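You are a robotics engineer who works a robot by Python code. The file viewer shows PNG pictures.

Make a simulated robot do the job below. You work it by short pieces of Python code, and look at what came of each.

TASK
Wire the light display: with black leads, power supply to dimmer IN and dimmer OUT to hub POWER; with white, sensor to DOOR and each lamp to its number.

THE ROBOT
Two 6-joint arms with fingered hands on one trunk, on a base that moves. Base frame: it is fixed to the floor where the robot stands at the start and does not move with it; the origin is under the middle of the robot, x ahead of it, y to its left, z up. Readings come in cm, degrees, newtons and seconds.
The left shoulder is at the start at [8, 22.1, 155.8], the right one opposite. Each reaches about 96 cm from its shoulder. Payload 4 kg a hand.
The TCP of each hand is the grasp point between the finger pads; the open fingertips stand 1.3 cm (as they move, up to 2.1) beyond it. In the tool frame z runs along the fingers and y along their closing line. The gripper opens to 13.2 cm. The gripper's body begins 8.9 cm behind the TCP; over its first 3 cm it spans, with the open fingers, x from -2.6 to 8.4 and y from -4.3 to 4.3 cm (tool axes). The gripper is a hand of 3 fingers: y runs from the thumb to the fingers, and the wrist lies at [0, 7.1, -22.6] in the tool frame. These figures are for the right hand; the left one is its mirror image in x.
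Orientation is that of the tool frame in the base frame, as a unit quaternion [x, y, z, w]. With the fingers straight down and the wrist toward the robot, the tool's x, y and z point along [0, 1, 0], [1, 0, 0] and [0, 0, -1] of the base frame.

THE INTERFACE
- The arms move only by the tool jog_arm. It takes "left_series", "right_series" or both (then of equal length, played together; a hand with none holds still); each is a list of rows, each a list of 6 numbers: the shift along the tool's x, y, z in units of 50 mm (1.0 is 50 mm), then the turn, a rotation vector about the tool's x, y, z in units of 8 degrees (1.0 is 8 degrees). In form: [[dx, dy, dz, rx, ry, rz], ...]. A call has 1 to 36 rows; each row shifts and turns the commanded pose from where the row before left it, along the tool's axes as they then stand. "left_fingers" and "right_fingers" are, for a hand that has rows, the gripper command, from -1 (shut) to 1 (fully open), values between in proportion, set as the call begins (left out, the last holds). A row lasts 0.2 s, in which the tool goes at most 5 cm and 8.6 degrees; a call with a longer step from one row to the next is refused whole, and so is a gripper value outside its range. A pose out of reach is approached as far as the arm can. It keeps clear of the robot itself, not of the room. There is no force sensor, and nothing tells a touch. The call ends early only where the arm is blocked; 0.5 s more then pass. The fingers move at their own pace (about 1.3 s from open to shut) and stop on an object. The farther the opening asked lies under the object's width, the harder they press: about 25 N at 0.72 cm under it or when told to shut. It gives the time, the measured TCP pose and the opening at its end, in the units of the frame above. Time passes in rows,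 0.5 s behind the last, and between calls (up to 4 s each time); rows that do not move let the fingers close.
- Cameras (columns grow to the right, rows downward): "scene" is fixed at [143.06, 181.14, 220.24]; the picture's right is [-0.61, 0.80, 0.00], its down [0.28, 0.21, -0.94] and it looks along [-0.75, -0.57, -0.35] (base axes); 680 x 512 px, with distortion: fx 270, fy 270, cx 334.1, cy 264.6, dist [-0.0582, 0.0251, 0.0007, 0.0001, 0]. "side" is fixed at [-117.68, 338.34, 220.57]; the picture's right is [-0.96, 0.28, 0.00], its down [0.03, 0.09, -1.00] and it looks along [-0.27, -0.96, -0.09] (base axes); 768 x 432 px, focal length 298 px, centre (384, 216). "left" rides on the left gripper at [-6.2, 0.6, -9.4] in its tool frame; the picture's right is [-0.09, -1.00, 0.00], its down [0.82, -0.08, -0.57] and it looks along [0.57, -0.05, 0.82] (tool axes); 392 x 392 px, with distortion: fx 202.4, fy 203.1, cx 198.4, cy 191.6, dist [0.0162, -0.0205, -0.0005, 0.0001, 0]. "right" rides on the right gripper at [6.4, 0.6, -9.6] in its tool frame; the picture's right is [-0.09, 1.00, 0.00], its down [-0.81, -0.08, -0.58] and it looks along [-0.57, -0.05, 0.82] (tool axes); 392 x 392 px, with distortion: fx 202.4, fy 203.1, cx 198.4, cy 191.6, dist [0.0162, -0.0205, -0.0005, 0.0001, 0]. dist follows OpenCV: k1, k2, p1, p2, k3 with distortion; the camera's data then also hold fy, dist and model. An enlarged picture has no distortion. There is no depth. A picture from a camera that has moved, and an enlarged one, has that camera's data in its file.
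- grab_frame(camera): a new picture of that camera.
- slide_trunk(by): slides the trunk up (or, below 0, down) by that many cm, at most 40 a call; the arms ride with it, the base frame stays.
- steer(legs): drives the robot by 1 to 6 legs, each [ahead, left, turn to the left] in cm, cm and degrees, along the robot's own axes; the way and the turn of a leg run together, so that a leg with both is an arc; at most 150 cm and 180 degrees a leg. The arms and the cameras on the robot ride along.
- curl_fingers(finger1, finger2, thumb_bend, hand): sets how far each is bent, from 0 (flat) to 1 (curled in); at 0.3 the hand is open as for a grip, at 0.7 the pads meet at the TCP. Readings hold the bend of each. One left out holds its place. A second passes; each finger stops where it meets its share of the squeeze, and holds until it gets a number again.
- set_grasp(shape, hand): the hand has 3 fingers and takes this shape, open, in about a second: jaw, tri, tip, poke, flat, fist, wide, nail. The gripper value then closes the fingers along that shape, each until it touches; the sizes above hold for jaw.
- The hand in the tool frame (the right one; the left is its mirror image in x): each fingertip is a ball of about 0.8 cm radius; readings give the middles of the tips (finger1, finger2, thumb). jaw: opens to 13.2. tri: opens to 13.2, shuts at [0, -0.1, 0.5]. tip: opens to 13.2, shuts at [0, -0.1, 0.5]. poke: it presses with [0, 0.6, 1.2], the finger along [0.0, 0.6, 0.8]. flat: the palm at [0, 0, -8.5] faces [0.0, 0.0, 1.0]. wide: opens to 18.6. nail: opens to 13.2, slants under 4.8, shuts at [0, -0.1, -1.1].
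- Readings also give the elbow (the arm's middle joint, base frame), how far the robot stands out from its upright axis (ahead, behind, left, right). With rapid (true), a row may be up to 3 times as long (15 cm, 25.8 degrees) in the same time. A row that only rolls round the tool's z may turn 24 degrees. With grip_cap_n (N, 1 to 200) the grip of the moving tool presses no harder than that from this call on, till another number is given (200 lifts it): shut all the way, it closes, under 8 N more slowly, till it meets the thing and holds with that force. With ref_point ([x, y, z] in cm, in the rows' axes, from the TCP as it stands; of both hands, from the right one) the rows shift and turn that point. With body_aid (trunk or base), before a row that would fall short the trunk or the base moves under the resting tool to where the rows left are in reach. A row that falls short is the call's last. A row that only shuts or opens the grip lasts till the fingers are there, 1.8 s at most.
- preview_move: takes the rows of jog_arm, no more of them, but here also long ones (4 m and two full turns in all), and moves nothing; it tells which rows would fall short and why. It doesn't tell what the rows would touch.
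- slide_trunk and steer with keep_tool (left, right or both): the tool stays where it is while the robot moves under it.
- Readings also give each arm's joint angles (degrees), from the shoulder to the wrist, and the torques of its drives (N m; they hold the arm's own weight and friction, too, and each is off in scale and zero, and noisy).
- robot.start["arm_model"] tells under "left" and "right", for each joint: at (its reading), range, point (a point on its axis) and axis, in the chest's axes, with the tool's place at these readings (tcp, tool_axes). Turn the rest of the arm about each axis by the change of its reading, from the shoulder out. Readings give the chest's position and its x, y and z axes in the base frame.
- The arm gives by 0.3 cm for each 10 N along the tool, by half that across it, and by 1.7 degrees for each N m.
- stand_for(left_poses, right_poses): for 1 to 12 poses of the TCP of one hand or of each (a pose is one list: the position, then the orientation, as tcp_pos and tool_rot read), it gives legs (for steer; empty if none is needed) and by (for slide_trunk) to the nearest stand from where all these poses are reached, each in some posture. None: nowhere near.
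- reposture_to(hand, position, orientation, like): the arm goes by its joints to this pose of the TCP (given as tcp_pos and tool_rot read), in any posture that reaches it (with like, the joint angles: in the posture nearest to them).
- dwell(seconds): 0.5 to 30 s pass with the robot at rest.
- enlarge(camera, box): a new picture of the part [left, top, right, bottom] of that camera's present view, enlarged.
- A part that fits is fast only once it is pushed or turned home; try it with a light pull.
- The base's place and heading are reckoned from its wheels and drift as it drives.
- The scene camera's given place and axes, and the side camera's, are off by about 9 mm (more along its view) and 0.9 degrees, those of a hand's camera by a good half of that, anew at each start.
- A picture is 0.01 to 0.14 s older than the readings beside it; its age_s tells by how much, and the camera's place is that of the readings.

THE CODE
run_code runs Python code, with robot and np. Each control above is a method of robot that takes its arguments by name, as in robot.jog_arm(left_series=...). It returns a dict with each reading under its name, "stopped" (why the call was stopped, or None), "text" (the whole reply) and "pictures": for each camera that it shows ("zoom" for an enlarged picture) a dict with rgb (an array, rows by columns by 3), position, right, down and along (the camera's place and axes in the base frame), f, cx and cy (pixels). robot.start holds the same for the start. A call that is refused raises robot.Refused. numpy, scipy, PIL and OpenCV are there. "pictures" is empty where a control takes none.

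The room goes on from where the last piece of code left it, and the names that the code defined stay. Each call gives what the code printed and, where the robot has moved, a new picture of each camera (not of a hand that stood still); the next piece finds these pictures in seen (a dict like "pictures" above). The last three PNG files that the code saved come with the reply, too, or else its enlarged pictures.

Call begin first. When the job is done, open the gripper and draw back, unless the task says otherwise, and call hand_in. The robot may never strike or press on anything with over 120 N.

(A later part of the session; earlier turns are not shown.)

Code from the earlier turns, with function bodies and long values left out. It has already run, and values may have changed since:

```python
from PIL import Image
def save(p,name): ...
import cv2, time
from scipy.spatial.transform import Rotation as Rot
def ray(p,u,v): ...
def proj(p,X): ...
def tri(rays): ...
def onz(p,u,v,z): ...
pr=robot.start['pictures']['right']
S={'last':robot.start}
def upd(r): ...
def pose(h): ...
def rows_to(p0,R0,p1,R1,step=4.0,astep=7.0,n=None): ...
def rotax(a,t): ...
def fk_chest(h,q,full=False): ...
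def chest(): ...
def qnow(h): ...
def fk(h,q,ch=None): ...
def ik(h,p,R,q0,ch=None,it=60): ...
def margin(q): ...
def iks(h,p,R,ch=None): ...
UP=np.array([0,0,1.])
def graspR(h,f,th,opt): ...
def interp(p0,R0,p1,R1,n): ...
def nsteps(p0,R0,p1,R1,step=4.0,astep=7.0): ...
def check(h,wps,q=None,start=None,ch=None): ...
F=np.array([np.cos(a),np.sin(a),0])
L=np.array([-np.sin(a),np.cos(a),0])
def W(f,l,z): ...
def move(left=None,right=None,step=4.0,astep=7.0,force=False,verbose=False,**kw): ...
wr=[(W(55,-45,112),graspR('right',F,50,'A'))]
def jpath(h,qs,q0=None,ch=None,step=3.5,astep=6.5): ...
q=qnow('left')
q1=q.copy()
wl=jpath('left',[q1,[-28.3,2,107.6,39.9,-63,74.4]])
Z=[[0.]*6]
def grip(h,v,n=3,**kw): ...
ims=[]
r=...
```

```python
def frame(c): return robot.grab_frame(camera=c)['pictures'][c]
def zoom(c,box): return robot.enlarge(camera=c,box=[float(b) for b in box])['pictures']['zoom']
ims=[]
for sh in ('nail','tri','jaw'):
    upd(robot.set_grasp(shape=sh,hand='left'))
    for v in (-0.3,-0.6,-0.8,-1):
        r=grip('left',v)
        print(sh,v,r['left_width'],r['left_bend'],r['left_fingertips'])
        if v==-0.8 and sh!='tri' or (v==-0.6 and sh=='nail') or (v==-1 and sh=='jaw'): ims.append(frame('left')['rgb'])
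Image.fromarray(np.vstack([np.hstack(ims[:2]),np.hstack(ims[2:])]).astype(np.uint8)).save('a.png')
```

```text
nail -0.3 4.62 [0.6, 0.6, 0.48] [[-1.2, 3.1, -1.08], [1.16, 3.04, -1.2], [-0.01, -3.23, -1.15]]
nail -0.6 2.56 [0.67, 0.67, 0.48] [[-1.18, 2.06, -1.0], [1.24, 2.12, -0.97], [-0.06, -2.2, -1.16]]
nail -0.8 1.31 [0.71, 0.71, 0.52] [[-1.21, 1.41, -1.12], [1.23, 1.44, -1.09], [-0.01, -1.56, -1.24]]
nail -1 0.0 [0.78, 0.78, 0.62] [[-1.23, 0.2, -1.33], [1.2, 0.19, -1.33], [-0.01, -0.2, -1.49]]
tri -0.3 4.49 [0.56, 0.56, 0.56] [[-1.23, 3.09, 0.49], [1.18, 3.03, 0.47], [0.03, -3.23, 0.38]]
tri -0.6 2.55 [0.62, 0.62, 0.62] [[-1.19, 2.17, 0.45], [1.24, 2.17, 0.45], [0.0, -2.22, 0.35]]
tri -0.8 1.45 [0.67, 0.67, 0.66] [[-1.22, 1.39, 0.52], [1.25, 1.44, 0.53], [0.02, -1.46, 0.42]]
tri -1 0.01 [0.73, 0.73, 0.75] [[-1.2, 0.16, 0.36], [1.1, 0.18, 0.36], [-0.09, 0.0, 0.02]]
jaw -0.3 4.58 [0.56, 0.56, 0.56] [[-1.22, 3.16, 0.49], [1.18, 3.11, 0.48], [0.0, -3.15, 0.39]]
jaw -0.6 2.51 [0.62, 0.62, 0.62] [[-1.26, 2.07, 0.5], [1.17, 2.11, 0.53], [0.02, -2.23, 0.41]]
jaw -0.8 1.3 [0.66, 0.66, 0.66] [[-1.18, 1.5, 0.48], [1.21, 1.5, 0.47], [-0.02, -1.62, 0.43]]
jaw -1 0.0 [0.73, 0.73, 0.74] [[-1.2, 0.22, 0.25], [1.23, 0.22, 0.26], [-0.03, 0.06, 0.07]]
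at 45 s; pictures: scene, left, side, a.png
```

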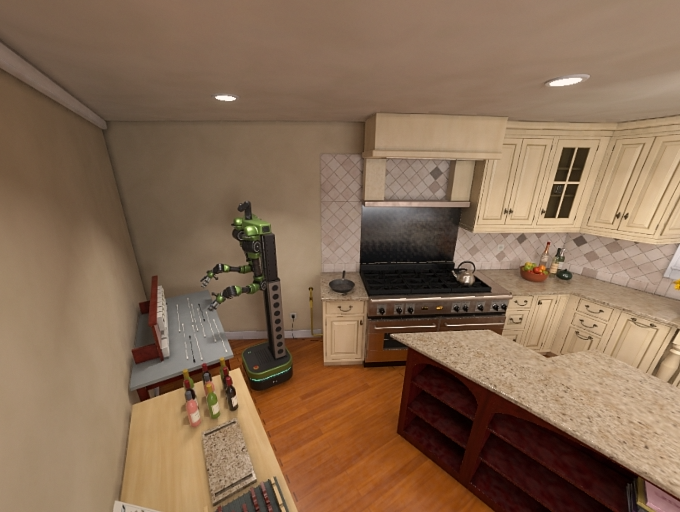

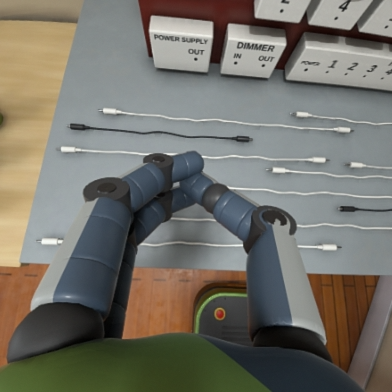

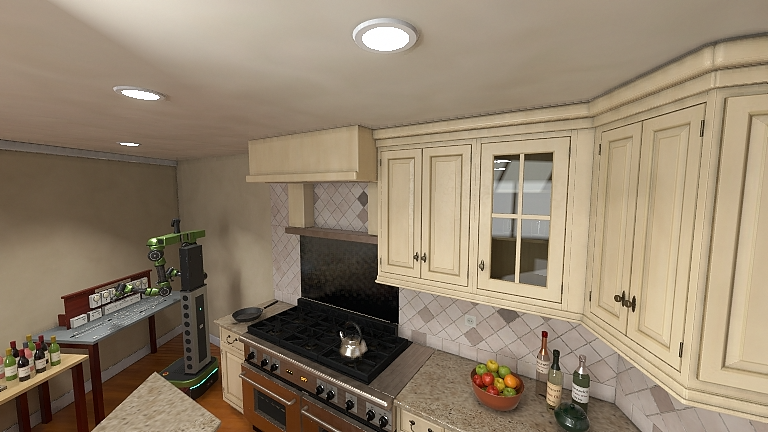

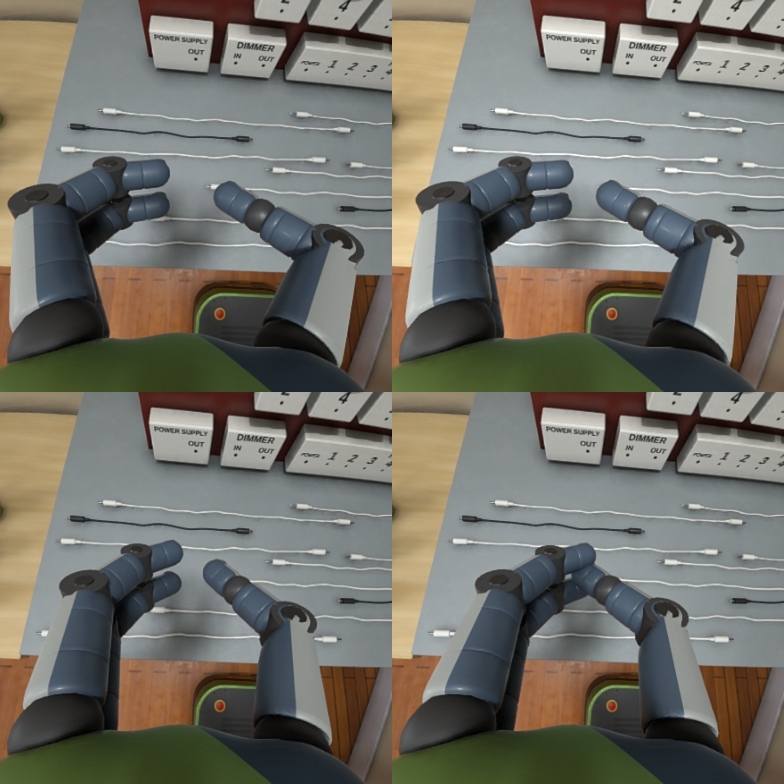

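```python
upd(robot.set_grasp(shape='jaw',hand='left'))
def mosaic(ims,name,cols=2):
    ims=[np.asarray(i['rgb'] if isinstance(i,dict) else i).astype(np.uint8) for i in ims]
    H=max(i.shape[0] for i in ims); Wd=max(i.shape[1] for i in ims)
    rows=(len(ims)+cols-1)//cols; M=np.zeros((rows*H,cols*Wd,3),np.uint8)
    for k,i in enumerate(ims): M[(k//cols)*H:(k//cols)*H+i.shape[0],(k%cols)*Wd:(k%cols)*Wd+i.shape[1]]=i
    Image.fromarray(M).save(name)
t=time.time()
z1=zoom('left',[135,195,185,245]); z2=zoom('left',[220,30,290,100]); z3=zoom('right',[175,80,275,180]); z4=zoom('right',[265,75,365,175])
print(time.time()-t, z1['rgb'].shape,{k:v for k,v in z1.items() if k!='rgb'})
mosaic([z1,z2,z3['rgb'][::-1,::-1],z4['rgb'][::-1,::-1]],'a.png')
```

```text
3.9650845527648926 (392, 392, 3) {'position': array([ 52.95,  -7.99, 122.8 ]), 'right': array([-0.32, -0.94,  0.07]), 'down': array([-0.92,  0.29, -0.25]), 'along': array([ 0.21, -0.15, -0.97]), 'f': 1591.2, 'cx': 497.5, 'cy': -26.3, 'age_s': 0.069}
at 46 s; pictures: scene, left, side, a.png
```

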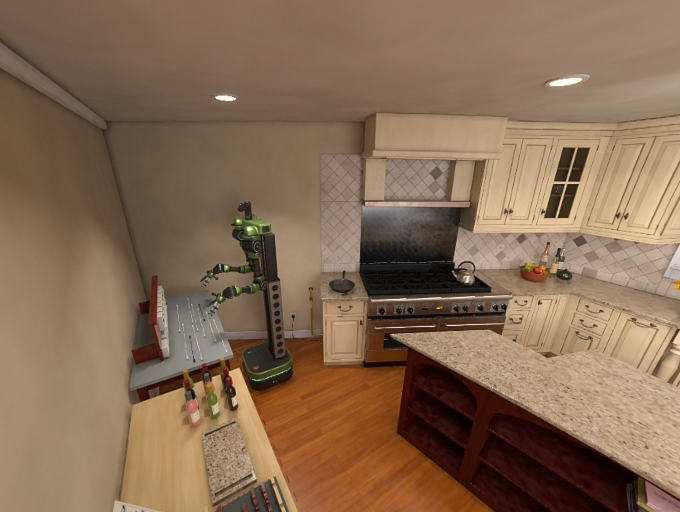

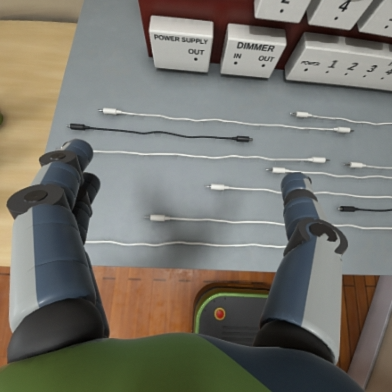

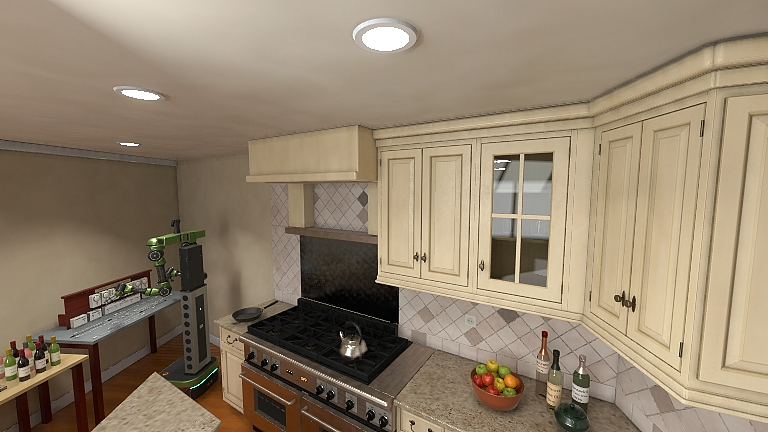

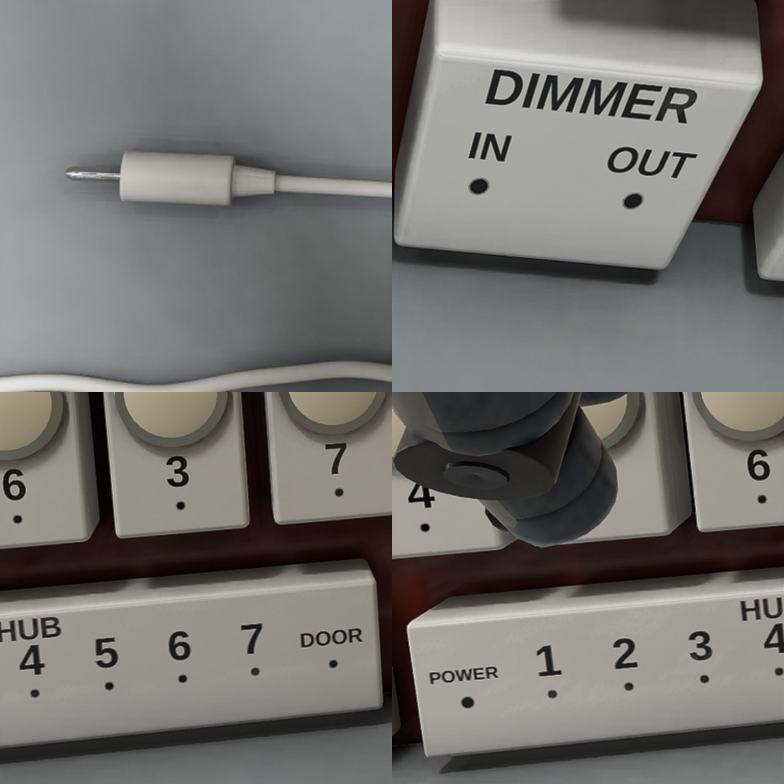

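```python
pL=frame('left'); pR=frame('right')
z5=zoom('left',[292,40,392,140])
def blobs(p,amin=6,amax=4000):
    g=cv2.cvtColor(np.asarray(p['rgb']).astype(np.uint8),cv2.COLOR_RGB2GRAY).astype(np.float32)
    k=int(max(15,p['f']/25))|1
    bg=cv2.morphologyEx(cv2.GaussianBlur(g,(0,0),1),cv2.MORPH_CLOSE,cv2.getStructuringElement(cv2.MORPH_ELLIPSE,(k,k)))
    rel=g/np.maximum(bg,1)
    m=((rel<0.55)&(bg>60)).astype(np.uint8)
    n,lab,st,cen=cv2.connectedComponentsWithStats(m)
    out=[]
    for i in range(1,n):
        x,y,w,h,A=st[i]
        if A<amin or A>amax or x==0 or y==0 or x+w>=g.shape[1] or y+h>=g.shape[0]: continue
        ys,xs=np.nonzero(lab==i); C=np.cov(np.stack([xs,ys]))+np.eye(2)/12; ev=np.linalg.eigvalsh(C)
        fill=A/(4*np.pi*np.sqrt(ev[0]*ev[1]))
        if fill<0.93 or ev[1]/ev[0]>5: continue
        mm=cv2.dilate((lab==i).astype(np.uint8),np.ones((3,3),np.uint8))>0
        wgt=np.clip((0.8-rel)/0.5,0,1)*mm; yy,xx=np.nonzero(mm); ww=wgt[yy,xx]
        out.append((float((xx*ww).sum()/ww.sum()),float((yy*ww).sum()/ww.sum()),4*np.sqrt(ev[1]),4*np.sqrt(ev[0])))
    return out
for z in (z2,z3,z4,z5): print(np.array(blobs(z)))
save(z5,'a.png')
```

```text
[[ 86.48 185.98  18.45  14.89]
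 [240.53 200.59  19.4   13.6 ]]
[[356.52  90.03   8.66   7.65]
 [282.12  97.4    8.38   7.52]
 [208.72 104.65   8.22   7.88]
 [136.21 111.84   8.39   7.59]
 [ 58.14 119.54   7.98   7.68]
 [373.82 264.13   8.77   7.53]
 [210.83 277.73   8.48   7.99]
 [ 52.32 291.06   8.53   7.26]]
[[315.78  80.94  12.06  11.06]
 [231.05  89.31   8.91   7.35]
 [154.52  96.92   8.68   7.64]
 [ 78.92 104.44   8.68   7.95]
 [  4.26 111.86   8.52   7.6 ]
 [358.36 255.83   9.07   8.18]
 [ 21.35 284.12   8.64   7.97]]
[[ 52.09 127.54  14.5    8.27]
 [131.29 135.13  10.75   5.48]
 [203.   141.98  11.16   5.33]]
at 46 s; pictures: a.png
```

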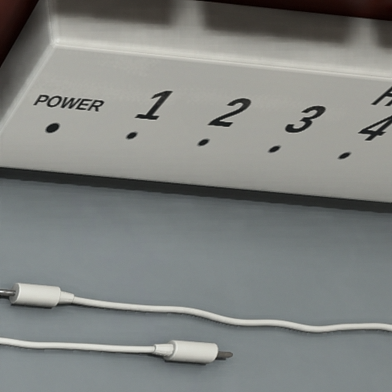

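```python
def T(p): p=np.asarray(p); return np.stack([p@F,p@L,p@UP],-1)
for a_,b_ in [((315.78,80.94),(52.09,127.54)),((231.05,89.31),(131.29,135.13)),((154.52,96.92),(203,141.98)),((78.92,104.44),(274,149)),((4.26,111.86),(344,156))]:
    X,e=tri([ray(z4,*a_),ray(z5,*b_)]); print(T(X),e)
def onF(p,u,v,f):
    o,d=ray(p,u,v); return o+d*(f-o@F)/(d@F)
for z in (z2,z3,z4):
    print(np.array([T(onF(z,b[0],b[1],86.5)) for b in blobs(z)]))
for uv in [(141,114),(149,157),(188,155)]: print(T(onF(pR,*uv,86.5)))
print(T(onF(pL,196,61,86.5)))
```

```text
[ 90.   -11.89  88.86] [0.31 0.31]
[ 90.1  -16.73  88.81] [0.3 0.3]
[ 90.19 -21.17  88.77] [0.29 0.29]
[ 90.26 -25.63  88.74] [0.29 0.29]
[ 90.34 -30.09  88.7 ] [0.29 0.29]
[[86.5   4.36 91.46]
 [86.5  -1.1  91.52]]
[[ 86.5  -31.39  90.98]
 [ 86.5  -35.49  90.98]
 [ 86.5  -39.59  90.98]
 [ 86.5  -43.68  90.98]
 [ 86.5  -48.13  90.98]
 [ 86.5  -31.42 100.94]
 [ 86.5  -40.28 100.92]
 [ 86.5  -49.1  100.9 ]]
[[ 86.5  -14.53  90.98]
 [ 86.5  -19.03  90.98]
 [ 86.5  -23.16  90.98]
 [ 86.5  -27.28  90.98]
 [ 86.5  -31.39  90.98]
 [ 86.5  -13.62 100.97]
 [ 86.5  -31.43 100.94]]
[ 86.5  -59.26  90.67]
[ 86.5  -57.9  100.71]
[ 86.5  -49.19 101.  ]
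[86.5  12.02 90.95]
at 46 s; pictures: none, as the robot has not moved
```

```python
Cb=np.stack([F,L,UP],1)
def best(h,p,R,ch):
    s=iks(h,p,R,ch); return int(margin(s[0])) if s else -99
for fb in (18,26):
  for cz in (156,146,136):
    ch=(W(fb,-22,cz),Cb); print('stand',fb,cz)
    print('  ins low',[best('right',W(87,l,90),graspR('right',F,18,'A'),ch) for l in (15,0,-15,-30,-45,-62)],'up',[best('right',W(87,l,100),graspR('right',F,18,'A'),ch) for l in (0,-15,-30,-45,-62)])
    for f in (54,74):
        print('  pick f',f,'ptL',[best('right',W(f,l,86),graspR('right',L,18,'A'),ch) for l in (35,10,-15,-40)],'ptR',[best('right',W(f,l,86),graspR('right',-L,18,'A'),ch) for l in (0,-20,-40,-70)])
```

```text
stand 18 156
  ins low [-99, -99, -99, -99, 33, 28] up [-99, -99, 26, 33, 45]
  pick f 54 ptL [-99, 31, 57, 14] ptR [-99, 2, -5, 9]
  pick f 74 ptL [-99, -99, 34, 11] ptR [-99, -99, -99, -99]
stand 18 146
  ins low [-99, -99, -99, 26, 33, 45] up [-99, 15, 14, 21, 32]
  pick f 54 ptL [-99, 41, 40, 7] ptR [-99, -15, -22, -5]
  pick f 74 ptL [-99, -99, 29, 4] ptR [-99, -99, -8, 4]
stand 18 136
  ins low [-99, -99, 15, 14, 21, 32] up [-99, 3, 4, 10, 21]
  pick f 54 ptL [-99, 41, 25, 4] ptR [-10, -31, -39, -17]
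  pick f 74 ptL [-99, 45, 27, 1] ptR [-99, -15, -26, -12]
stand 26 156
  ins low [-99, -99, -99, 32, 40, 55] up [-99, 16, 18, 27, 41]
  pick f 54 ptL [-99, 32, 47, 21] ptR [-99, 0, -5, 11]
  pick f 74 ptL [-99, -99, 41, 10] ptR [-99, -99, 2, 15]
stand 26 146
  ins low [-99, -99, 16, 18, 27, 41] up [-99, 3, 7, 15, 28]
  pick f 54 ptL [-99, 32, 34, 12] ptR [3, -15, -22, -1]
  pick f 74 ptL [-99, 42, 35, 4] ptR [-99, -8, -17, -3]
stand 26 136
  ins low [-99, -99, 3, 7, 15, 28] up [1, -6, -2, 5, 16]
  pick f 54 ptL [-99, 32, 19, 6] ptR [-12, -29, -39, -14]
  pick f 74 ptL [-99, 52, 32, 2] ptR [-99, -25, -34, -17]
at 46 s; pictures: none, as the robot has not moved
```

```python
r=upd(robot.steer(legs=[[16,-3,0]]))
print(r['text'])
```

```text
time: 48.3
left_tcp_pos: [69.93, -19.06, 111.88]
left_tool_rot: [0.175, 0.891, -0.081, 0.411]
left_width: 13.11
left_shape: jaw
left_bend: [0.3, 0.3, 0.3]
left_fingertips: [[-1.19, 7.38, 0.56], [1.19, 7.38, 0.48], [0.02, -7.45, 0.34]]
left_joint angles: [35.4, -14.0, 0.0, 124.0, 59.9, -94.0, 49.5]
left_joint torques: [0.72, 4.7, -0.99, 8.33, 0.86, 0.48, 0.09]
left_elbow: [23.83, -13.35, 118.54]
right_tcp_pos: [48.32, -71.61, 111.79]
right_tool_rot: [0.175, 0.891, -0.081, 0.412]
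right_width: 13.21
right_shape: jaw
right_bend: [0.3, 0.3, 0.3]
right_fingertips: [[1.22, 7.43, 0.49], [-1.21, 7.4, 0.51], [0.02, -7.48, 0.41]]
right_joint angles: [-8.9, -22.3, 0.0, 130.0, -49.6, -72.1, -62.1]
right_joint torques: [1.3, 0.49, 0.17, 6.43, -0.57, 0.53, 0.08]
right_elbow: [1.79, -50.87, 119.72]
trunk travel left (down, up): [-81.1, 2.9]
robot x, y, heading: [13.33, -29.64, -22.4]
stands out: [50.7, 29.0, 45.0, 34.2]
chest position: [13.59, -29.66, 155.83]
chest axes: [[0.9247, -0.3806, -0.0022], [0.3806, 0.9247, 0.0], [0.0021, -0.0009, 1.0]]
at 48 s; pictures: scene, right, left, side
```

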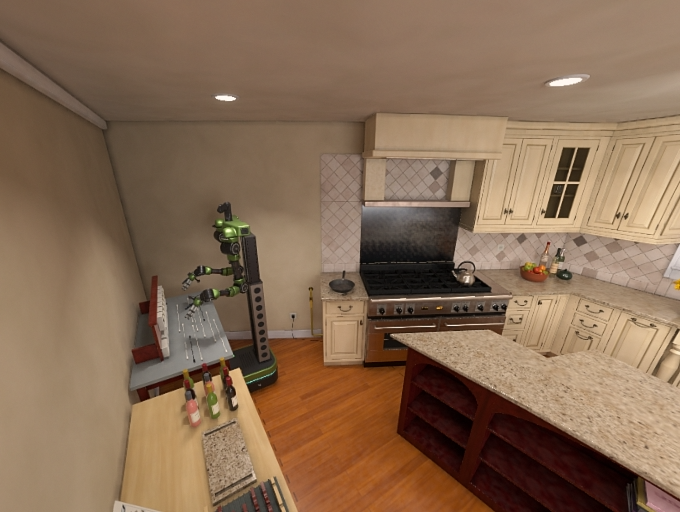

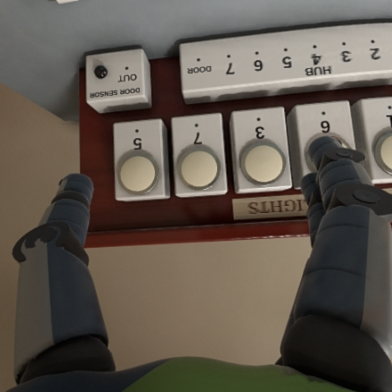

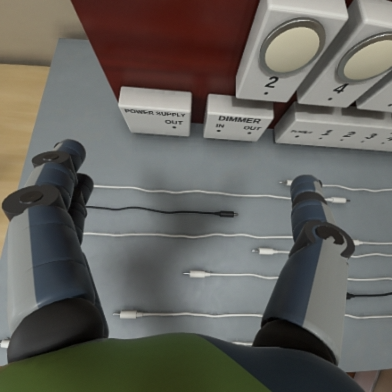

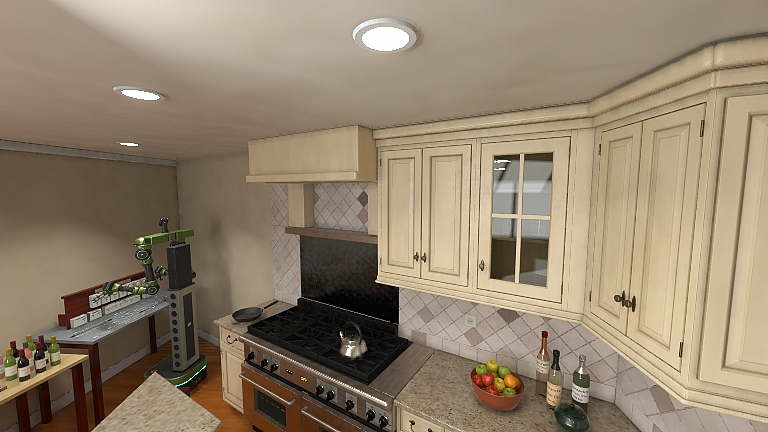

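```python
ENV=dict(tz=87.0,pf=86.0,edge=46.0)
def mir(h): return np.array([1,1,1.]) if h=='right' else np.array([-1,1,1.])
def hand_spheres(h,w=13.2):
    y=w/2+0.8; yb=min(max(y+2.5,4.3),7.6)
    s=[(1.2,y,0.5,0.9),(-1.2,y,0.5,0.9),(0,-y,0.4,0.9),(1.3,yb,-3.5,1.3),(-1.3,yb,-3.5,1.3),(0,-yb,-3.5,1.3),
       (1.3,4,-8,1.6),(-1.3,4,-8,1.6),(0,-4,-8,1.6),(0,2,-11,3),(0,-2,-11,3),(6.2,0.6,-10.2,2.4),(0,1.2,-15,4.3),(0,4,-19,4.8),(0,7.1,-22.6,6.0)]
    s=np.array(s,float); s[:,:3]*=mir(h); return s
def spheres(h,q,ch=None,w=None):
    c,C=ch or chest(); P,R,pts,axs=fk_chest(h,q,True)
    hs=hand_spheres(h,S['last'][h+'_width'] if w is None else w)
    A=np.c_[hs[:,:3]@R.T+P,hs[:,3]]
    sh,el,wr=pts[1],pts[2],pts[4]
    B=[np.r_[el+(wr-el)*t,r_] for t,r_ in ((0,7),(0.2,5.5),(0.4,5),(0.6,4.5),(0.8,5))]+[np.r_[sh+(el-sh)*t,5.5] for t in (0.3,0.55,0.8)]
    X=np.vstack([A,B]); X[:,:3]=X[:,:3]@C.T+c; return X
def boxd(P,lo,hi):
    d=np.maximum(np.maximum(np.array(lo)-P,P-np.array(hi)),0); return np.linalg.norm(d,axis=1)
def clear_env(X,ch=None):
    P=T(X[:,:3]); r=X[:,3]
    d=[boxd(P,[ENV['edge'],-90,70],[130,44,ENV['tz']])-r, boxd(P,[ENV['pf'],-72,70],[130,28,122])-r, boxd(P,[30,42,0],[140,150,114])-r]
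    c,C=ch or chest(); Q=(X[:-3,:3]-c)@C
    d.append(boxd(Q,[-20,-11,-150],[9,11,15])-r[:-3])
    return min(x.min() for x in d)
def clear_two(X,Y): return (np.linalg.norm(X[:,None,:3]-Y[None,:,:3],axis=2)-X[:,None,3]-Y[None,:,3]).min()
OT={'left':'right','right':'left'}
def okq(h,q,Y,cl,ch=None,w=None):
    if margin(q)<2 or q[4]>-10: return False
    X=spheres(h,q,ch,w); return clear_env(X,ch)>cl and clear_two(X,Y)>max(cl,2)
def okseg(h,q0,q1,Y,cl,w=None):
    n=int(np.abs(q1-q0).max()/4)+1
    return all(okq(h,q0+(q1-q0)*(i+1)/n,Y,cl,None,w) for i in range(n))
def ikn(h,p,R,ch=None):
    s=[q for q in iks(h,p,R,ch) if q[4]<0]
    return s[0] if s else None
rng=np.random.default_rng(0)
def plan(h,q1,cl=2.0,q0=None,Y=None):
    q0=qnow(h) if q0 is None else q0
    if Y is None: Y=spheres(OT[h],qnow(OT[h]))
    if not okq(h,q1,Y,cl): raise RuntimeError('goal not clear %s env %.1f two %.1f'%(q1,clear_env(spheres(h,q1)),clear_two(spheres(h,q1),Y)))
    if okseg(h,q0,q1,Y,cl): return [q1]
    c=[(q0+q1)/2+rng.normal(size=6)*np.array([20,15,20,30,20,30])*s for s in np.linspace(0.3,2,400)]
    for qm in c:
        if okq(h,qm,Y,cl) and okseg(h,q0,qm,Y,cl) and okseg(h,qm,q1,Y,cl): return [qm,q1]
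    raise RuntimeError('no path')
def goq(h,q1,cl=2.0,**kw):
    wps=jpath(h,plan(h,q1,cl)); return move(**{h:wps},**kw)
def go(h,p,R,cl=2.0,**kw):
    q1=ikn(h,p,R)
    if q1 is None: raise RuntimeError('no ik')
    wps=jpath(h,plan(h,q1,cl)); wps[-1]=(np.asarray(p,float),R)
    return move(**{h:wps},**kw)
CAMT={}
for h in ('left','right'):
    p_=frame(h); P,R=pose(h); Rc=np.stack([p_['right'],p_['down'],p_['along']],1)
    u,_,vt=np.linalg.svd(R.T@Rc); CAMT[h]=(R.T@(p_['position']-P),u@vt); print(CAMT[h])
def look(h,cpos,tgt,roll,uv=(0,-0.35)):
    # tool pose so that the camera at cpos sees tgt at normalized image coords uv
    d=np.asarray(tgt)-cpos; d=d/np.linalg.norm(d); rt=np.cross(d,UP); rt/=np.linalg.norm(rt); dn=np.cross(d,rt)
    Rv=np.stack([rt,dn,d],1)@rotax([0,0,1],np.radians(roll))
    v=np.array([uv[0],uv[1],1.]); v/=np.linalg.norm(v); ax=np.cross(v,[0,0,1.])
    Ra=rotax(ax,np.arcsin(np.linalg.norm(ax))) if np.linalg.norm(ax)>1e-6 else np.eye(3)
    Rc=Rv@Ra; t,Rct=CAMT[h]; R=Rc@Rct.T; return cpos-R@t,R
for h in ('left','right'): print(h,clear_env(spheres(h,qnow(h))))
VIEWS={}
for h,ls in (('left',(-25,8)),('right',(-55,-22))):
    Y=spheres(OT[h],qnow(OT[h])); V=[]
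    for k in range(400):
        tg=W(88,rng.uniform(*ls),93); yaw=np.radians(rng.uniform(-40,40)); pit=np.radians(rng.uniform(10,50)); dist=rng.uniform(22,34)
        cp=tg+dist*(-np.cos(pit)*(np.cos(yaw)*F+np.sin(yaw)*L)+np.sin(pit)*UP); roll=rng.uniform(-180,180) if k%2 else 180+rng.uniform(-40,40)
        p,R=look(h,cp,tg,roll); q=ikn(h,p,R)
        if q is not None and margin(q)>6 and q[4]<-20 and okq(h,q,Y,3.5): V.append((p,R,q,roll))
        if len(V)>=16: break
    VIEWS[h]=V; print(h,len(V),k,[int(v[3]) for v in V])
```

```text
(array([-6.26,  0.62, -9.47]), array([[-0.09,  0.82,  0.57],
       [-1.  , -0.08, -0.06],
       [-0.  , -0.57,  0.82]]))
(array([ 6.54,  0.63, -9.62]), array([[-0.09, -0.81, -0.57],
       [ 1.  , -0.07, -0.05],
       [ 0.  , -0.58,  0.82]]))
left 1.0736888259123702
right 5.63062315244715
left 16 65 [205, 156, 189, 182, 171, 163, -14, 173, 161, 28, 147, 147, 170, -146, 185, -61]
right 16 49 [20, 188, 177, 205, -51, 44, 198, -123, 190, 188, 174, -5, 100, 192, 157, 40]
at 48 s; pictures: none, as the robot has not moved
```

```python
def plan(h,q1,cl=2.0,q0=None,Y=None):
    q0=qnow(h) if q0 is None else q0
    if Y is None: Y=spheres(OT[h],qnow(OT[h]))
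    if not okq(h,q1,Y,cl): raise RuntimeError('goal not clear %s env %.1f two %.1f'%(q1,clear_env(spheres(h,q1)),clear_two(spheres(h,q1),Y)))
    c0=min(cl,clear_env(spheres(h,q0))-0.2)
    if okseg(h,q0,q1,Y,c0): return [q1]
    c=[(q0+q1)/2+rng.normal(size=6)*np.array([20,15,20,30,20,30])*s for s in np.linspace(0.3,2,400)]
    for qm in c:
        if okq(h,qm,Y,cl) and okseg(h,q0,qm,Y,c0) and okseg(h,qm,q1,Y,cl): return [qm,q1]
    raise RuntimeError('no path')
SK={'PS':(14.8,0),'IN':(6.8,0),'OUT':(1,0),'HP':(-13.2,0),'H1':(-17.9,0),'H2':(-22.1,0),'H3':(-26.4,0),'H4':(-30.7,0),'H5':(-35,0),'H6':(-39.3,0),'H7':(-43.5,0),'HD':(-48.2,0),'SE':(-60,0),
    'L2':(-3,1),'L4':(-12.2,1),'L1':(-21.5,1),'L6':(-30.7,1),'L3':(-40,1),'L7':(-49.2,1),'L5':(-58.4,1)}
SOCK={k:W(88.5,v[0],89.7+10.3*v[1]) for k,v in SK.items()}
DATA=[]
def capture(h):
    p0=frame(h); uv=proj(p0,np.array(list(SOCK.values()))); tiles=[]
    for i in range(3):
        for j in range(3):
            b=[j*126,i*126,j*126+140,i*126+140]
            if np.any((uv[:,0]>b[0]-5)&(uv[:,0]<b[2]+5)&(uv[:,1]>b[1]-5)&(uv[:,1]<b[3]+5)): tiles.append(zoom(h,b))
    DATA.append(dict(h=h,p0=p0,tiles=tiles,q=qnow(h),r={k:v for k,v in S['last'].items() if k!='pictures'}))
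def tour(h,n):
    V=VIEWS[h]
    for _ in range(n):
        if not V: break
        i=int(np.argmin([np.abs(v[2]-qnow(h)).max() for v in V])); v=V.pop(i)
        try: r=go(h,v[0],v[1],3.0)
        except RuntimeError as e: print('skip',e); continue
        P,R=pose(h); print(T(P),'err',P-v[0],np.degrees(Rot.from_matrix(R@v[1].T).as_rotvec()))
        if r.get('stopped'): break
        capture(h)
t=time.time(); capture('right'); capture('left'); tour('right',7); print(time.time()-t)
mosaic([d['p0'] for d in DATA[-6:]],'a.png',3)
```

```text
[ 76.08 -44.52 106.94] err [-0.2  -0.    0.18] [-0.16  0.1   0.17]
[ 74.3  -34.35 108.98] err [ 0.04 -0.07 -0.02] [-0.2  -0.11 -0.29]
[ 77.03 -45.11 103.89] err [-0.   -0.1  -0.07] [0.3  0.15 0.11]
[ 77.5  -48.43 104.68] err [-0.05  0.16  0.05] [ 0.08 -0.25  0.05]
[ 74.65 -40.63 105.56] err [-0.06  0.05 -0.18] [-0.41  0.27 -0.19]
[ 76.62 -39.65 101.47] err [-0.07 -0.09 -0.06] [ 0.29 -0.18  0.02]
[ 74.89 -40.55 101.39] err [0.22 0.15 0.27] [-0.26  0.04  0.25]
37.96491813659668
at 59 s; pictures: scene, right, side, a.png
```

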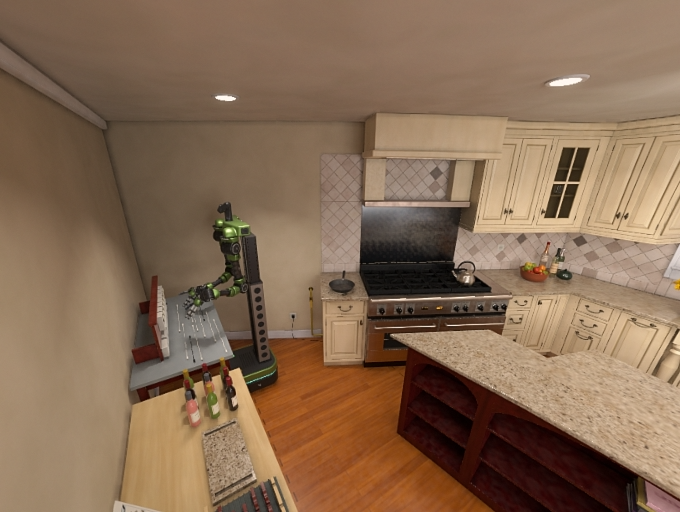

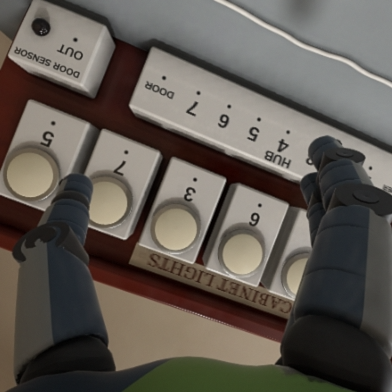

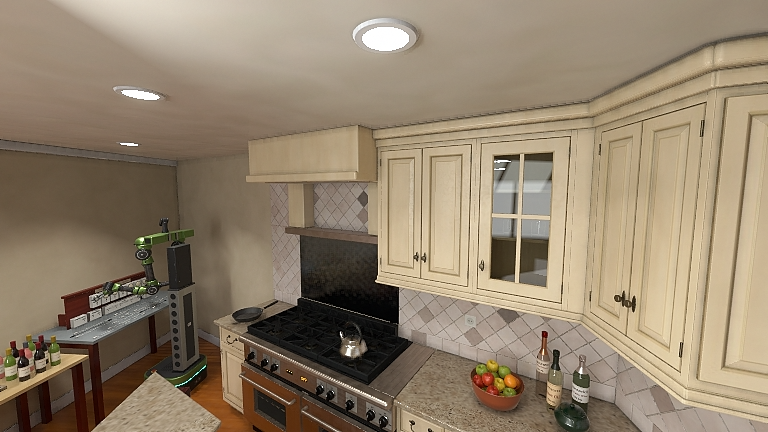

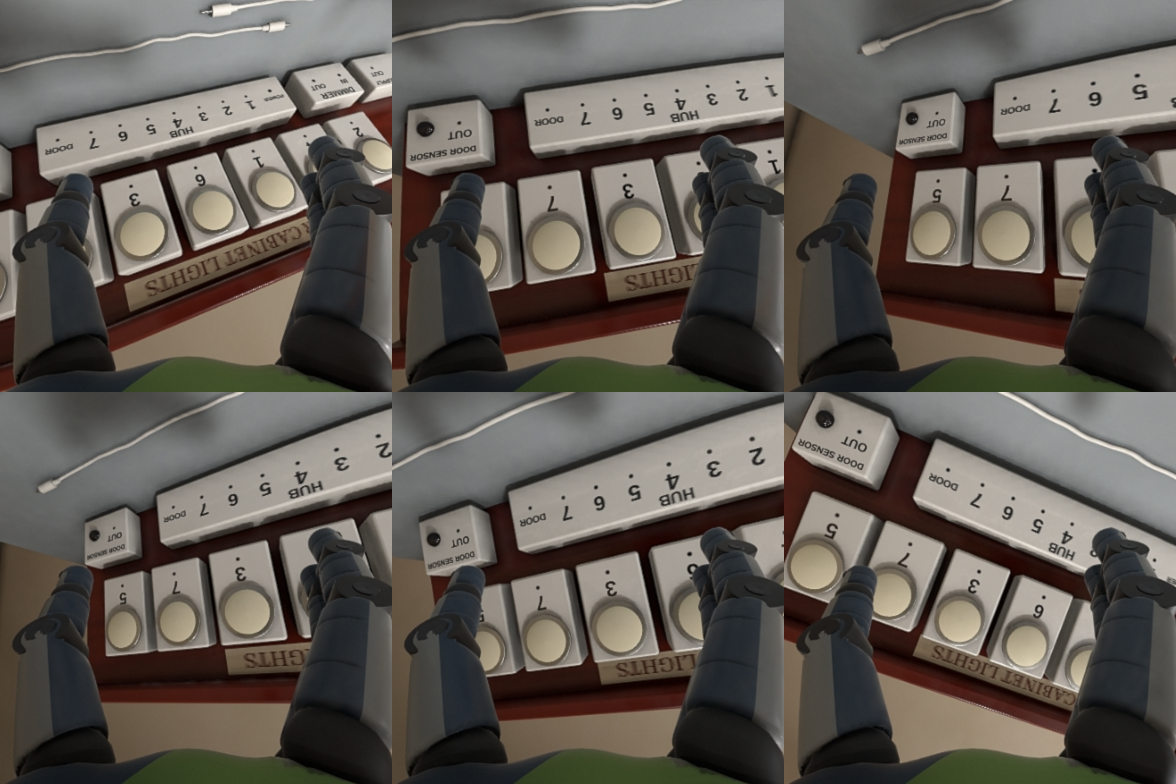

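```python
tour('right',9)
r=go('right',W(68,-58,108),graspR('right',F,45,'A'),3.0)
```

```text
[ 78.28 -46.1   99.49] err [-0.1  -0.15 -0.06] [0.43 0.06 0.14]
[ 77.34 -43.6  100.23] err [ 0.09  0.14 -0.13] [-0.35 -0.09 -0.25]
[ 76.66 -30.14 101.77] err [-0.   -0.03  0.18] [-0.11  0.13  0.02]
[ 75.51 -35.67 104.55] err [-0.08 -0.06 -0.05] [ 0.16 -0.19 -0.04]
[ 74.07 -52.23  97.25] err [-0.02  0.01 -0.24] [ 0.22 -0.05 -0.11]
[ 75.29 -29.74  97.56] err [0.13 0.08 0.2 ] [-0.19  0.16 -0.07]
[ 76.66 -37.55  98.89] err [-0.08 -0.15 -0.09] [ 0.22 -0.14  0.05]
[ 68.72 -33.31  97.23] err [-0.15  0.   -0.01] [0.19 0.15 0.16]
[ 76.4  -58.79 107.57] err [ 0.01 -0.01  0.04] [-0.3  -0.19 -0.12]
Traceback (most recent call last):
  File "code21", line 3, in <module>
    r=go('right',W(68,-58,108),graspR('right',F,45,'A'),3.0)
  File "code19", line 50, in go
    wps=jpath(h,plan(h,q1,cl)); wps[-1]=(np.asarray(p,float),R)
                ~~~~^^^^^^^^^
  File "code20", line 5, in plan
    if not okq(h,q1,Y,cl): raise RuntimeError('goal not clear %s env %.1f two %.1f'%(q1,clear_env(spheres(h,q1)),clear_two(spheres(h,q1),Y)))
                           ^^^^^^^^^^^^^^^^^^^^^^^^^^^^^^^^^^^^^^^^^^^^^^^^^^^^^^^^^^^^^^^^^^^^^^^^^^^^^^^^^^^^^^^^^^^^^^^^^^^^^^^^^^^^^^^^^^
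RuntimeError: goal not clear [ 15.93 -24.71 127.19 -34.07 -55.38 -82.12] env 0.6 two 24.4
at 88 s; pictures: scene, right, side, 191_zoom.png, 192_zoom.png, 193_zoom.png
```

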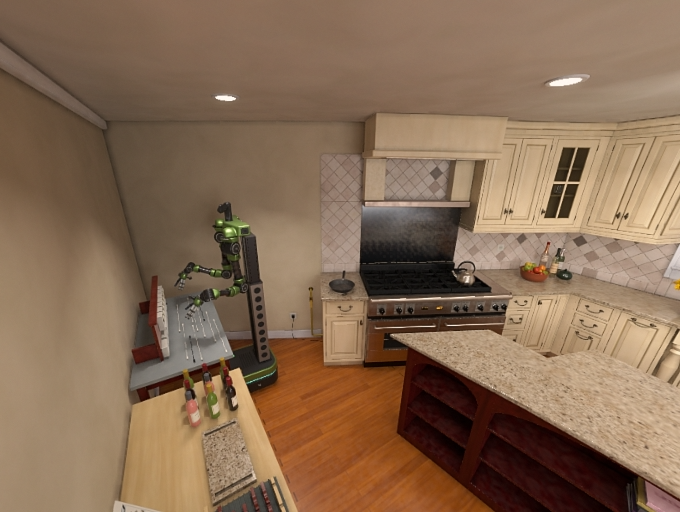

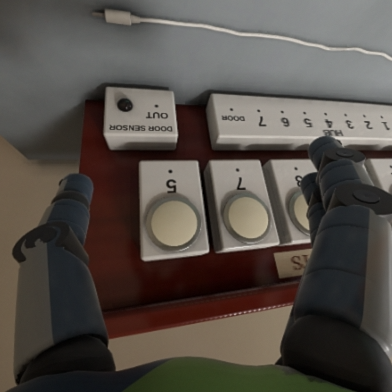

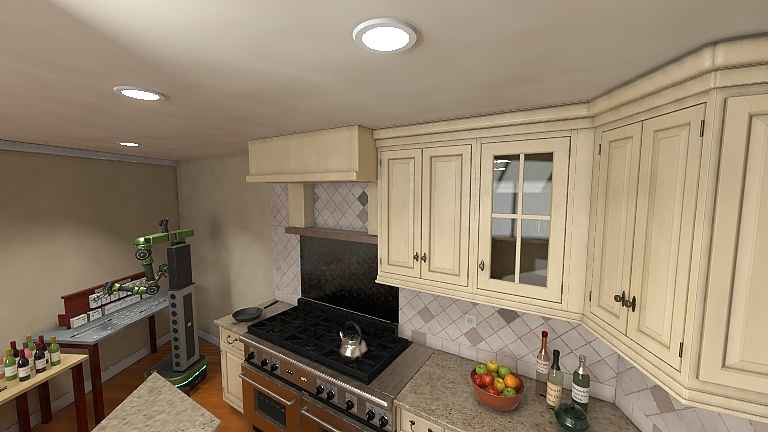

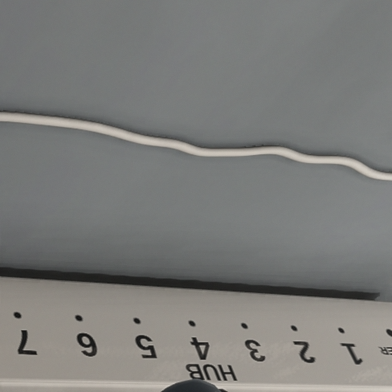

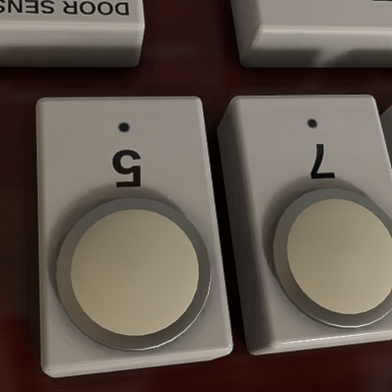

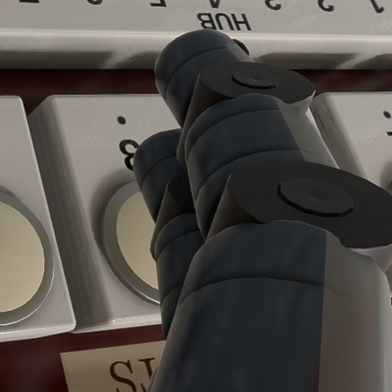

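```python
tour('left',16)
```

```text
[ 73.75 -16.02 103.97] err [-0.16 -0.23  0.12] [ 0.09 -0.09 -0.11]
[ 74.65 -11.02 100.74] err [ 0.06  0.02 -0.27] [-0.18 -0.07  0.16]
[ 71.33 -14.61 108.39] err [0.11 0.05 0.33] [ 0.03 -0.01 -0.09]
[ 69.72 -14.24  99.95] err [ 0.01  0.1  -0.21] [0.1  0.05 0.14]
[ 69.95   0.24 101.75] err [-0.12 -0.15  0.12] [-0.01  0.27  0.01]
[ 69.5    2.06 100.41] err [-0.06 -0.03  0.04] [-0.08 -0.35 -0.02]
[77.79 -1.91 98.34] err [ 0.25  0.05 -0.06] [-0.2   0.01  0.09]
[ 72.13   0.4  106.54] err [-0.06 -0.07 -0.09] [-0.12  0.07 -0.35]
[ 77.62  -2.94 104.36] err [-0.08  0.07  0.03] [ 0.3  -0.02  0.32]
[ 71.74   1.34 106.1 ] err [-0.    0.1   0.15] [-0.05 -0.08 -0.03]
[ 76.46   4.77 106.56] err [ 0.23 -0.09 -0.1 ] [ 0.07  0.27 -0.02]
[ 75.06  -2.96 110.36] err [-0.05 -0.06 -0.01] [ 0.12 -0.15 -0.06]
[ 76.32 -17.92 107.22] err [-0.04  0.08  0.11] [ 0.21 -0.17  0.12]
[ 76.15  -0.31 106.74] err [ 0.    0.04 -0.22] [-0.03  0.1   0.12]
[ 73.14  -3.94 100.66] err [ 0.08 -0.1   0.13] [-0.34  0.23 -0.09]
[ 70.81  -0.81 106.22] err [-0.17  0.06 -0.24] [-0.16 -0.25 -0.16]
at 126 s; pictures: scene, left, side, 309_zoom.png, 310_zoom.png, 311_zoom.png
```

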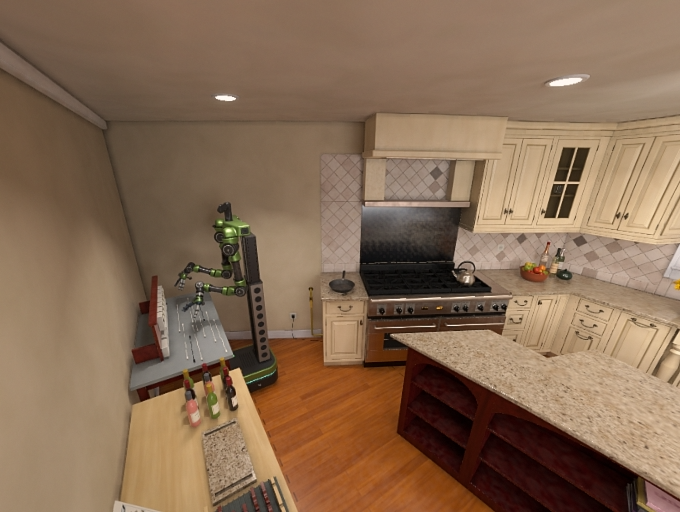

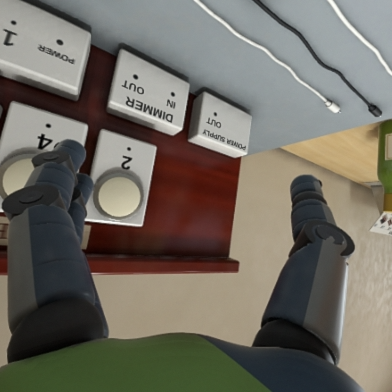

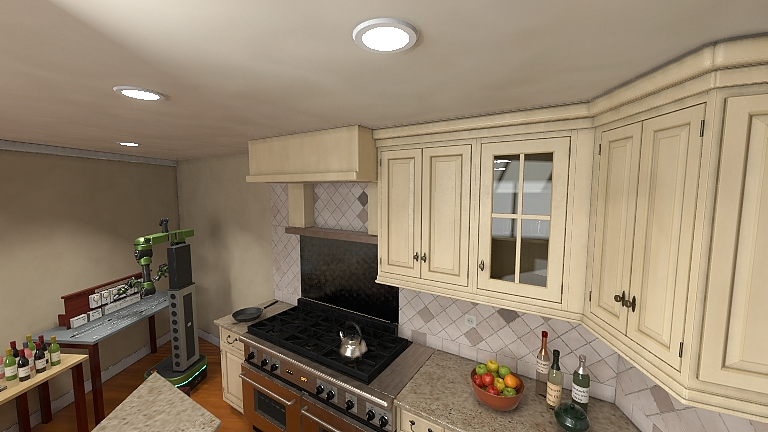

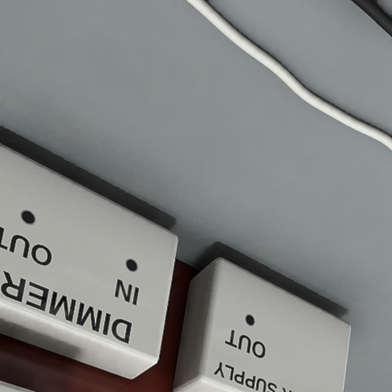

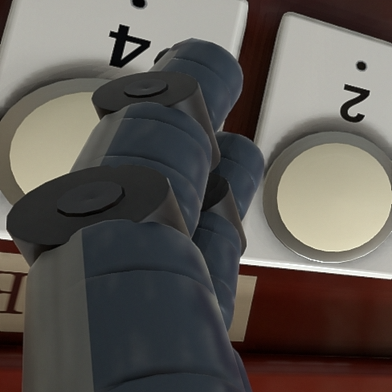

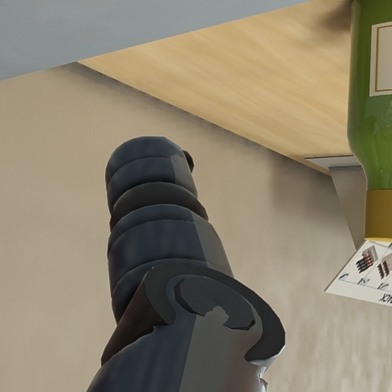

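```python
from scipy.optimize import least_squares
def camR(p):
    M=np.stack([p['right'],p['down'],p['along']],1); u,_,vt=np.linalg.svd(M); return u@vt
for d in DATA:
    d['b']=[((b[0]-t['cx'])/t['f'],(b[1]-t['cy'])/t['f'],b[2]/t['f']) for t in d['tiles'] for b in blobs(t)]
    d['R']=camR(d['p0']); d['o']=np.array(d['p0']['position'],float)
CAL={'left':np.zeros(6),'right':np.zeros(6)}
def applyd(o,R,x): return o+R@x[:3],R@Rot.from_rotvec(np.radians(x[3:])).as_matrix()
names=list(SOCK); nv=len(DATA); VN=np.zeros((nv,6))
def assoc(tol):
    obs=[]; P=np.array([SOCK[k] for k in names])
    for i,d in enumerate(DATA):
        o,R=applyd(*applyd(d['o'],d['R'],CAL[d['h']]),VN[i]); c=(P-o)@R; uv=c[:,:2]/c[:,2:]
        if not d['b']: continue
        B=np.array(d['b'])
        for k in range(len(names)):
            if c[k,2]<3: continue
            e=np.linalg.norm(B[:,:2]-uv[k],axis=1)*c[k,2]; j=e.argmin(); sz=B[j,2]*c[k,2]
            if e[j]<tol and 0.3<sz<1.1: obs.append((i,k,B[j,0],B[j,1],sz))
    return np.array(obs)
def ba(obs,fs):
    vi=obs[:,0].astype(int); ki=obs[:,1].astype(int)
    def res(x):
        cal={'left':x[:6],'right':x[6:12]}; P=x[12:72].reshape(-1,3); vn=x[72:].reshape(-1,6)
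        cs=[applyd(*applyd(d['o'],d['R'],cal[d['h']]),vn[i]) for i,d in enumerate(DATA)]
        O=np.array([c[0] for c in cs])[vi]; RR=np.array([c[1] for c in cs])[vi]
        c=np.einsum('ni,nij->nj',P[ki]-O,RR); e=(c[:,:2]/c[:,2:]-obs[:,2:4])/0.0005
        n=np.linalg.norm(e,axis=1,keepdims=True); e=e*np.sqrt(np.log1p((n/fs)**2))*fs/np.maximum(n,1e-9)
        return np.r_[e.ravel(),(vn/np.array([.08,.08,.08,.15,.15,.15])).ravel(),x[:12]/0.6]
    x0=np.r_[CAL['left'],CAL['right'],np.array([SOCK[k] for k in names]).ravel(),VN.ravel()]
    s=least_squares(res,x0,max_nfev=25); x=s.x
    CAL['left']=x[:6]; CAL['right']=x[6:12]; VN[:]=x[72:].reshape(-1,6)
    for k,n in enumerate(names): SOCK[n]=x[12+3*k:15+3*k]
    e=np.linalg.norm(s.fun[:2*len(obs)].reshape(-1,2),axis=1); print(len(obs),'median res',np.median(e),'90%',np.percentile(e,90))
    return s
t=time.time()
for tol,fs in ((1.6,20),(1.2,5),(0.3,2)):
    obs=assoc(tol); s=ba(obs,fs)
print(time.time()-t,CAL,VN.std(0))
print('sd',np.sqrt(np.diag(np.linalg.inv(s.jac.T@s.jac)))[:15])
for k,n in enumerate(names): print(n,T(SOCK[n]),int((obs[:,1]==k).sum()),np.median(obs[obs[:,1]==k,4]).round(2))
mosaic([DATA[5]['p0']],'a.png',1)
```

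```text
291 median res 0.3767517750644869 90% 1.1177576573015744
340 median res 0.18371242701796053 90% 0.36347128249316535
340 median res 0.17130979798758758 90% 0.3272871442996705
16.010449647903442 {'left': array([ 0.46,  0.11, -1.52, -0.5 , -0.13,  0.14]), 'right': array([ 0.18,  0.21, -0.47, -0.04, -0.03, -0.32])} [0.05 0.06 0.04 0.07 0.07 0.08]
Traceback (most recent call last):
  File "code23", line 41, in <module>
    print('sd',np.sqrt(np.diag(np.linalg.inv(s.jac.T@s.jac)))[:15])
                               ~~~~~~~~~~~~~^^^^^^^^^^^^^^^
numpy.linalg.LinAlgError: Singular matrix
at 126 s; pictures: none, as the robot has not moved
```

```python
for k,n in enumerate(names): print(n,T(SOCK[n]),int((obs[:,1]==k).sum()),np.median(obs[obs[:,1]==k,4]).round(2) if (obs[:,1]==k).any() else None)
def fix(p,h):
    p=dict(p); o,R=applyd(np.array(p['position'],float),camR(p),CAL[h]); p['position']=o; p['right'],p['down'],p['along']=R.T; p['h']=h; return p
def overlay(p,pts,labels=None,col=(255,0,0),sc=1):
    im=np.ascontiguousarray(np.asarray(p['rgb']).astype(np.uint8)); 
    if sc!=1: im=cv2.resize(im,None,fx=sc,fy=sc,interpolation=cv2.INTER_CUBIC)
    for k,uv in enumerate(proj(p,np.array(pts))):
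        if np.abs(uv).max()>3000: continue
        u,v=(uv+0.5)*sc-0.5; cv2.drawMarker(im,(int(round(u)),int(round(v))),col,cv2.MARKER_CROSS,7,1)
        if labels: cv2.putText(im,str(labels[k]),(int(u)+4,int(v)-4),0,0.35,col,1)
    return im
mosaic([overlay(fix(DATA[i]['p0'],DATA[i]['h']),[SOCK[n] for n in names],names) for i in (4,22,26,33)],'a.png')
```

```text
PS [-5160.83  5451.87 14800.91] 0 None
IN [  4527.53 -17093.85  17194.43] 0 None
OUT [89.26  3.12 89.56] 18 0.72
HP [ 89.38 -12.39  89.56] 22 0.72
H1 [ 89.41 -17.2   89.56] 24 0.52
H2 [ 89.44 -21.6   89.57] 25 0.52
H3 [ 89.48 -26.    89.57] 22 0.51
H4 [ 89.52 -30.41  89.57] 23 0.51
H5 [ 89.55 -34.81  89.58] 20 0.5
H6 [ 89.58 -39.21  89.58] 20 0.51
H7 [ 89.61 -43.61  89.59] 19 0.51
HD [ 89.64 -48.41  89.59] 16 0.51
SE [ 89.73 -60.21  89.59] 11 0.53
L2 [ 89.3   -1.87 100.26] 16 0.51
L4 [ 89.37 -11.38 100.27] 20 0.5
L1 [ 89.44 -20.9  100.27] 23 0.52
L6 [ 89.51 -30.41 100.28] 21 0.52
L3 [ 89.57 -39.91 100.29] 19 0.5
L7 [ 89.65 -49.41 100.29] 14 0.5
L5 [ 89.73 -58.9  100.29] 7 0.52
at 126 s; pictures: a.png
```

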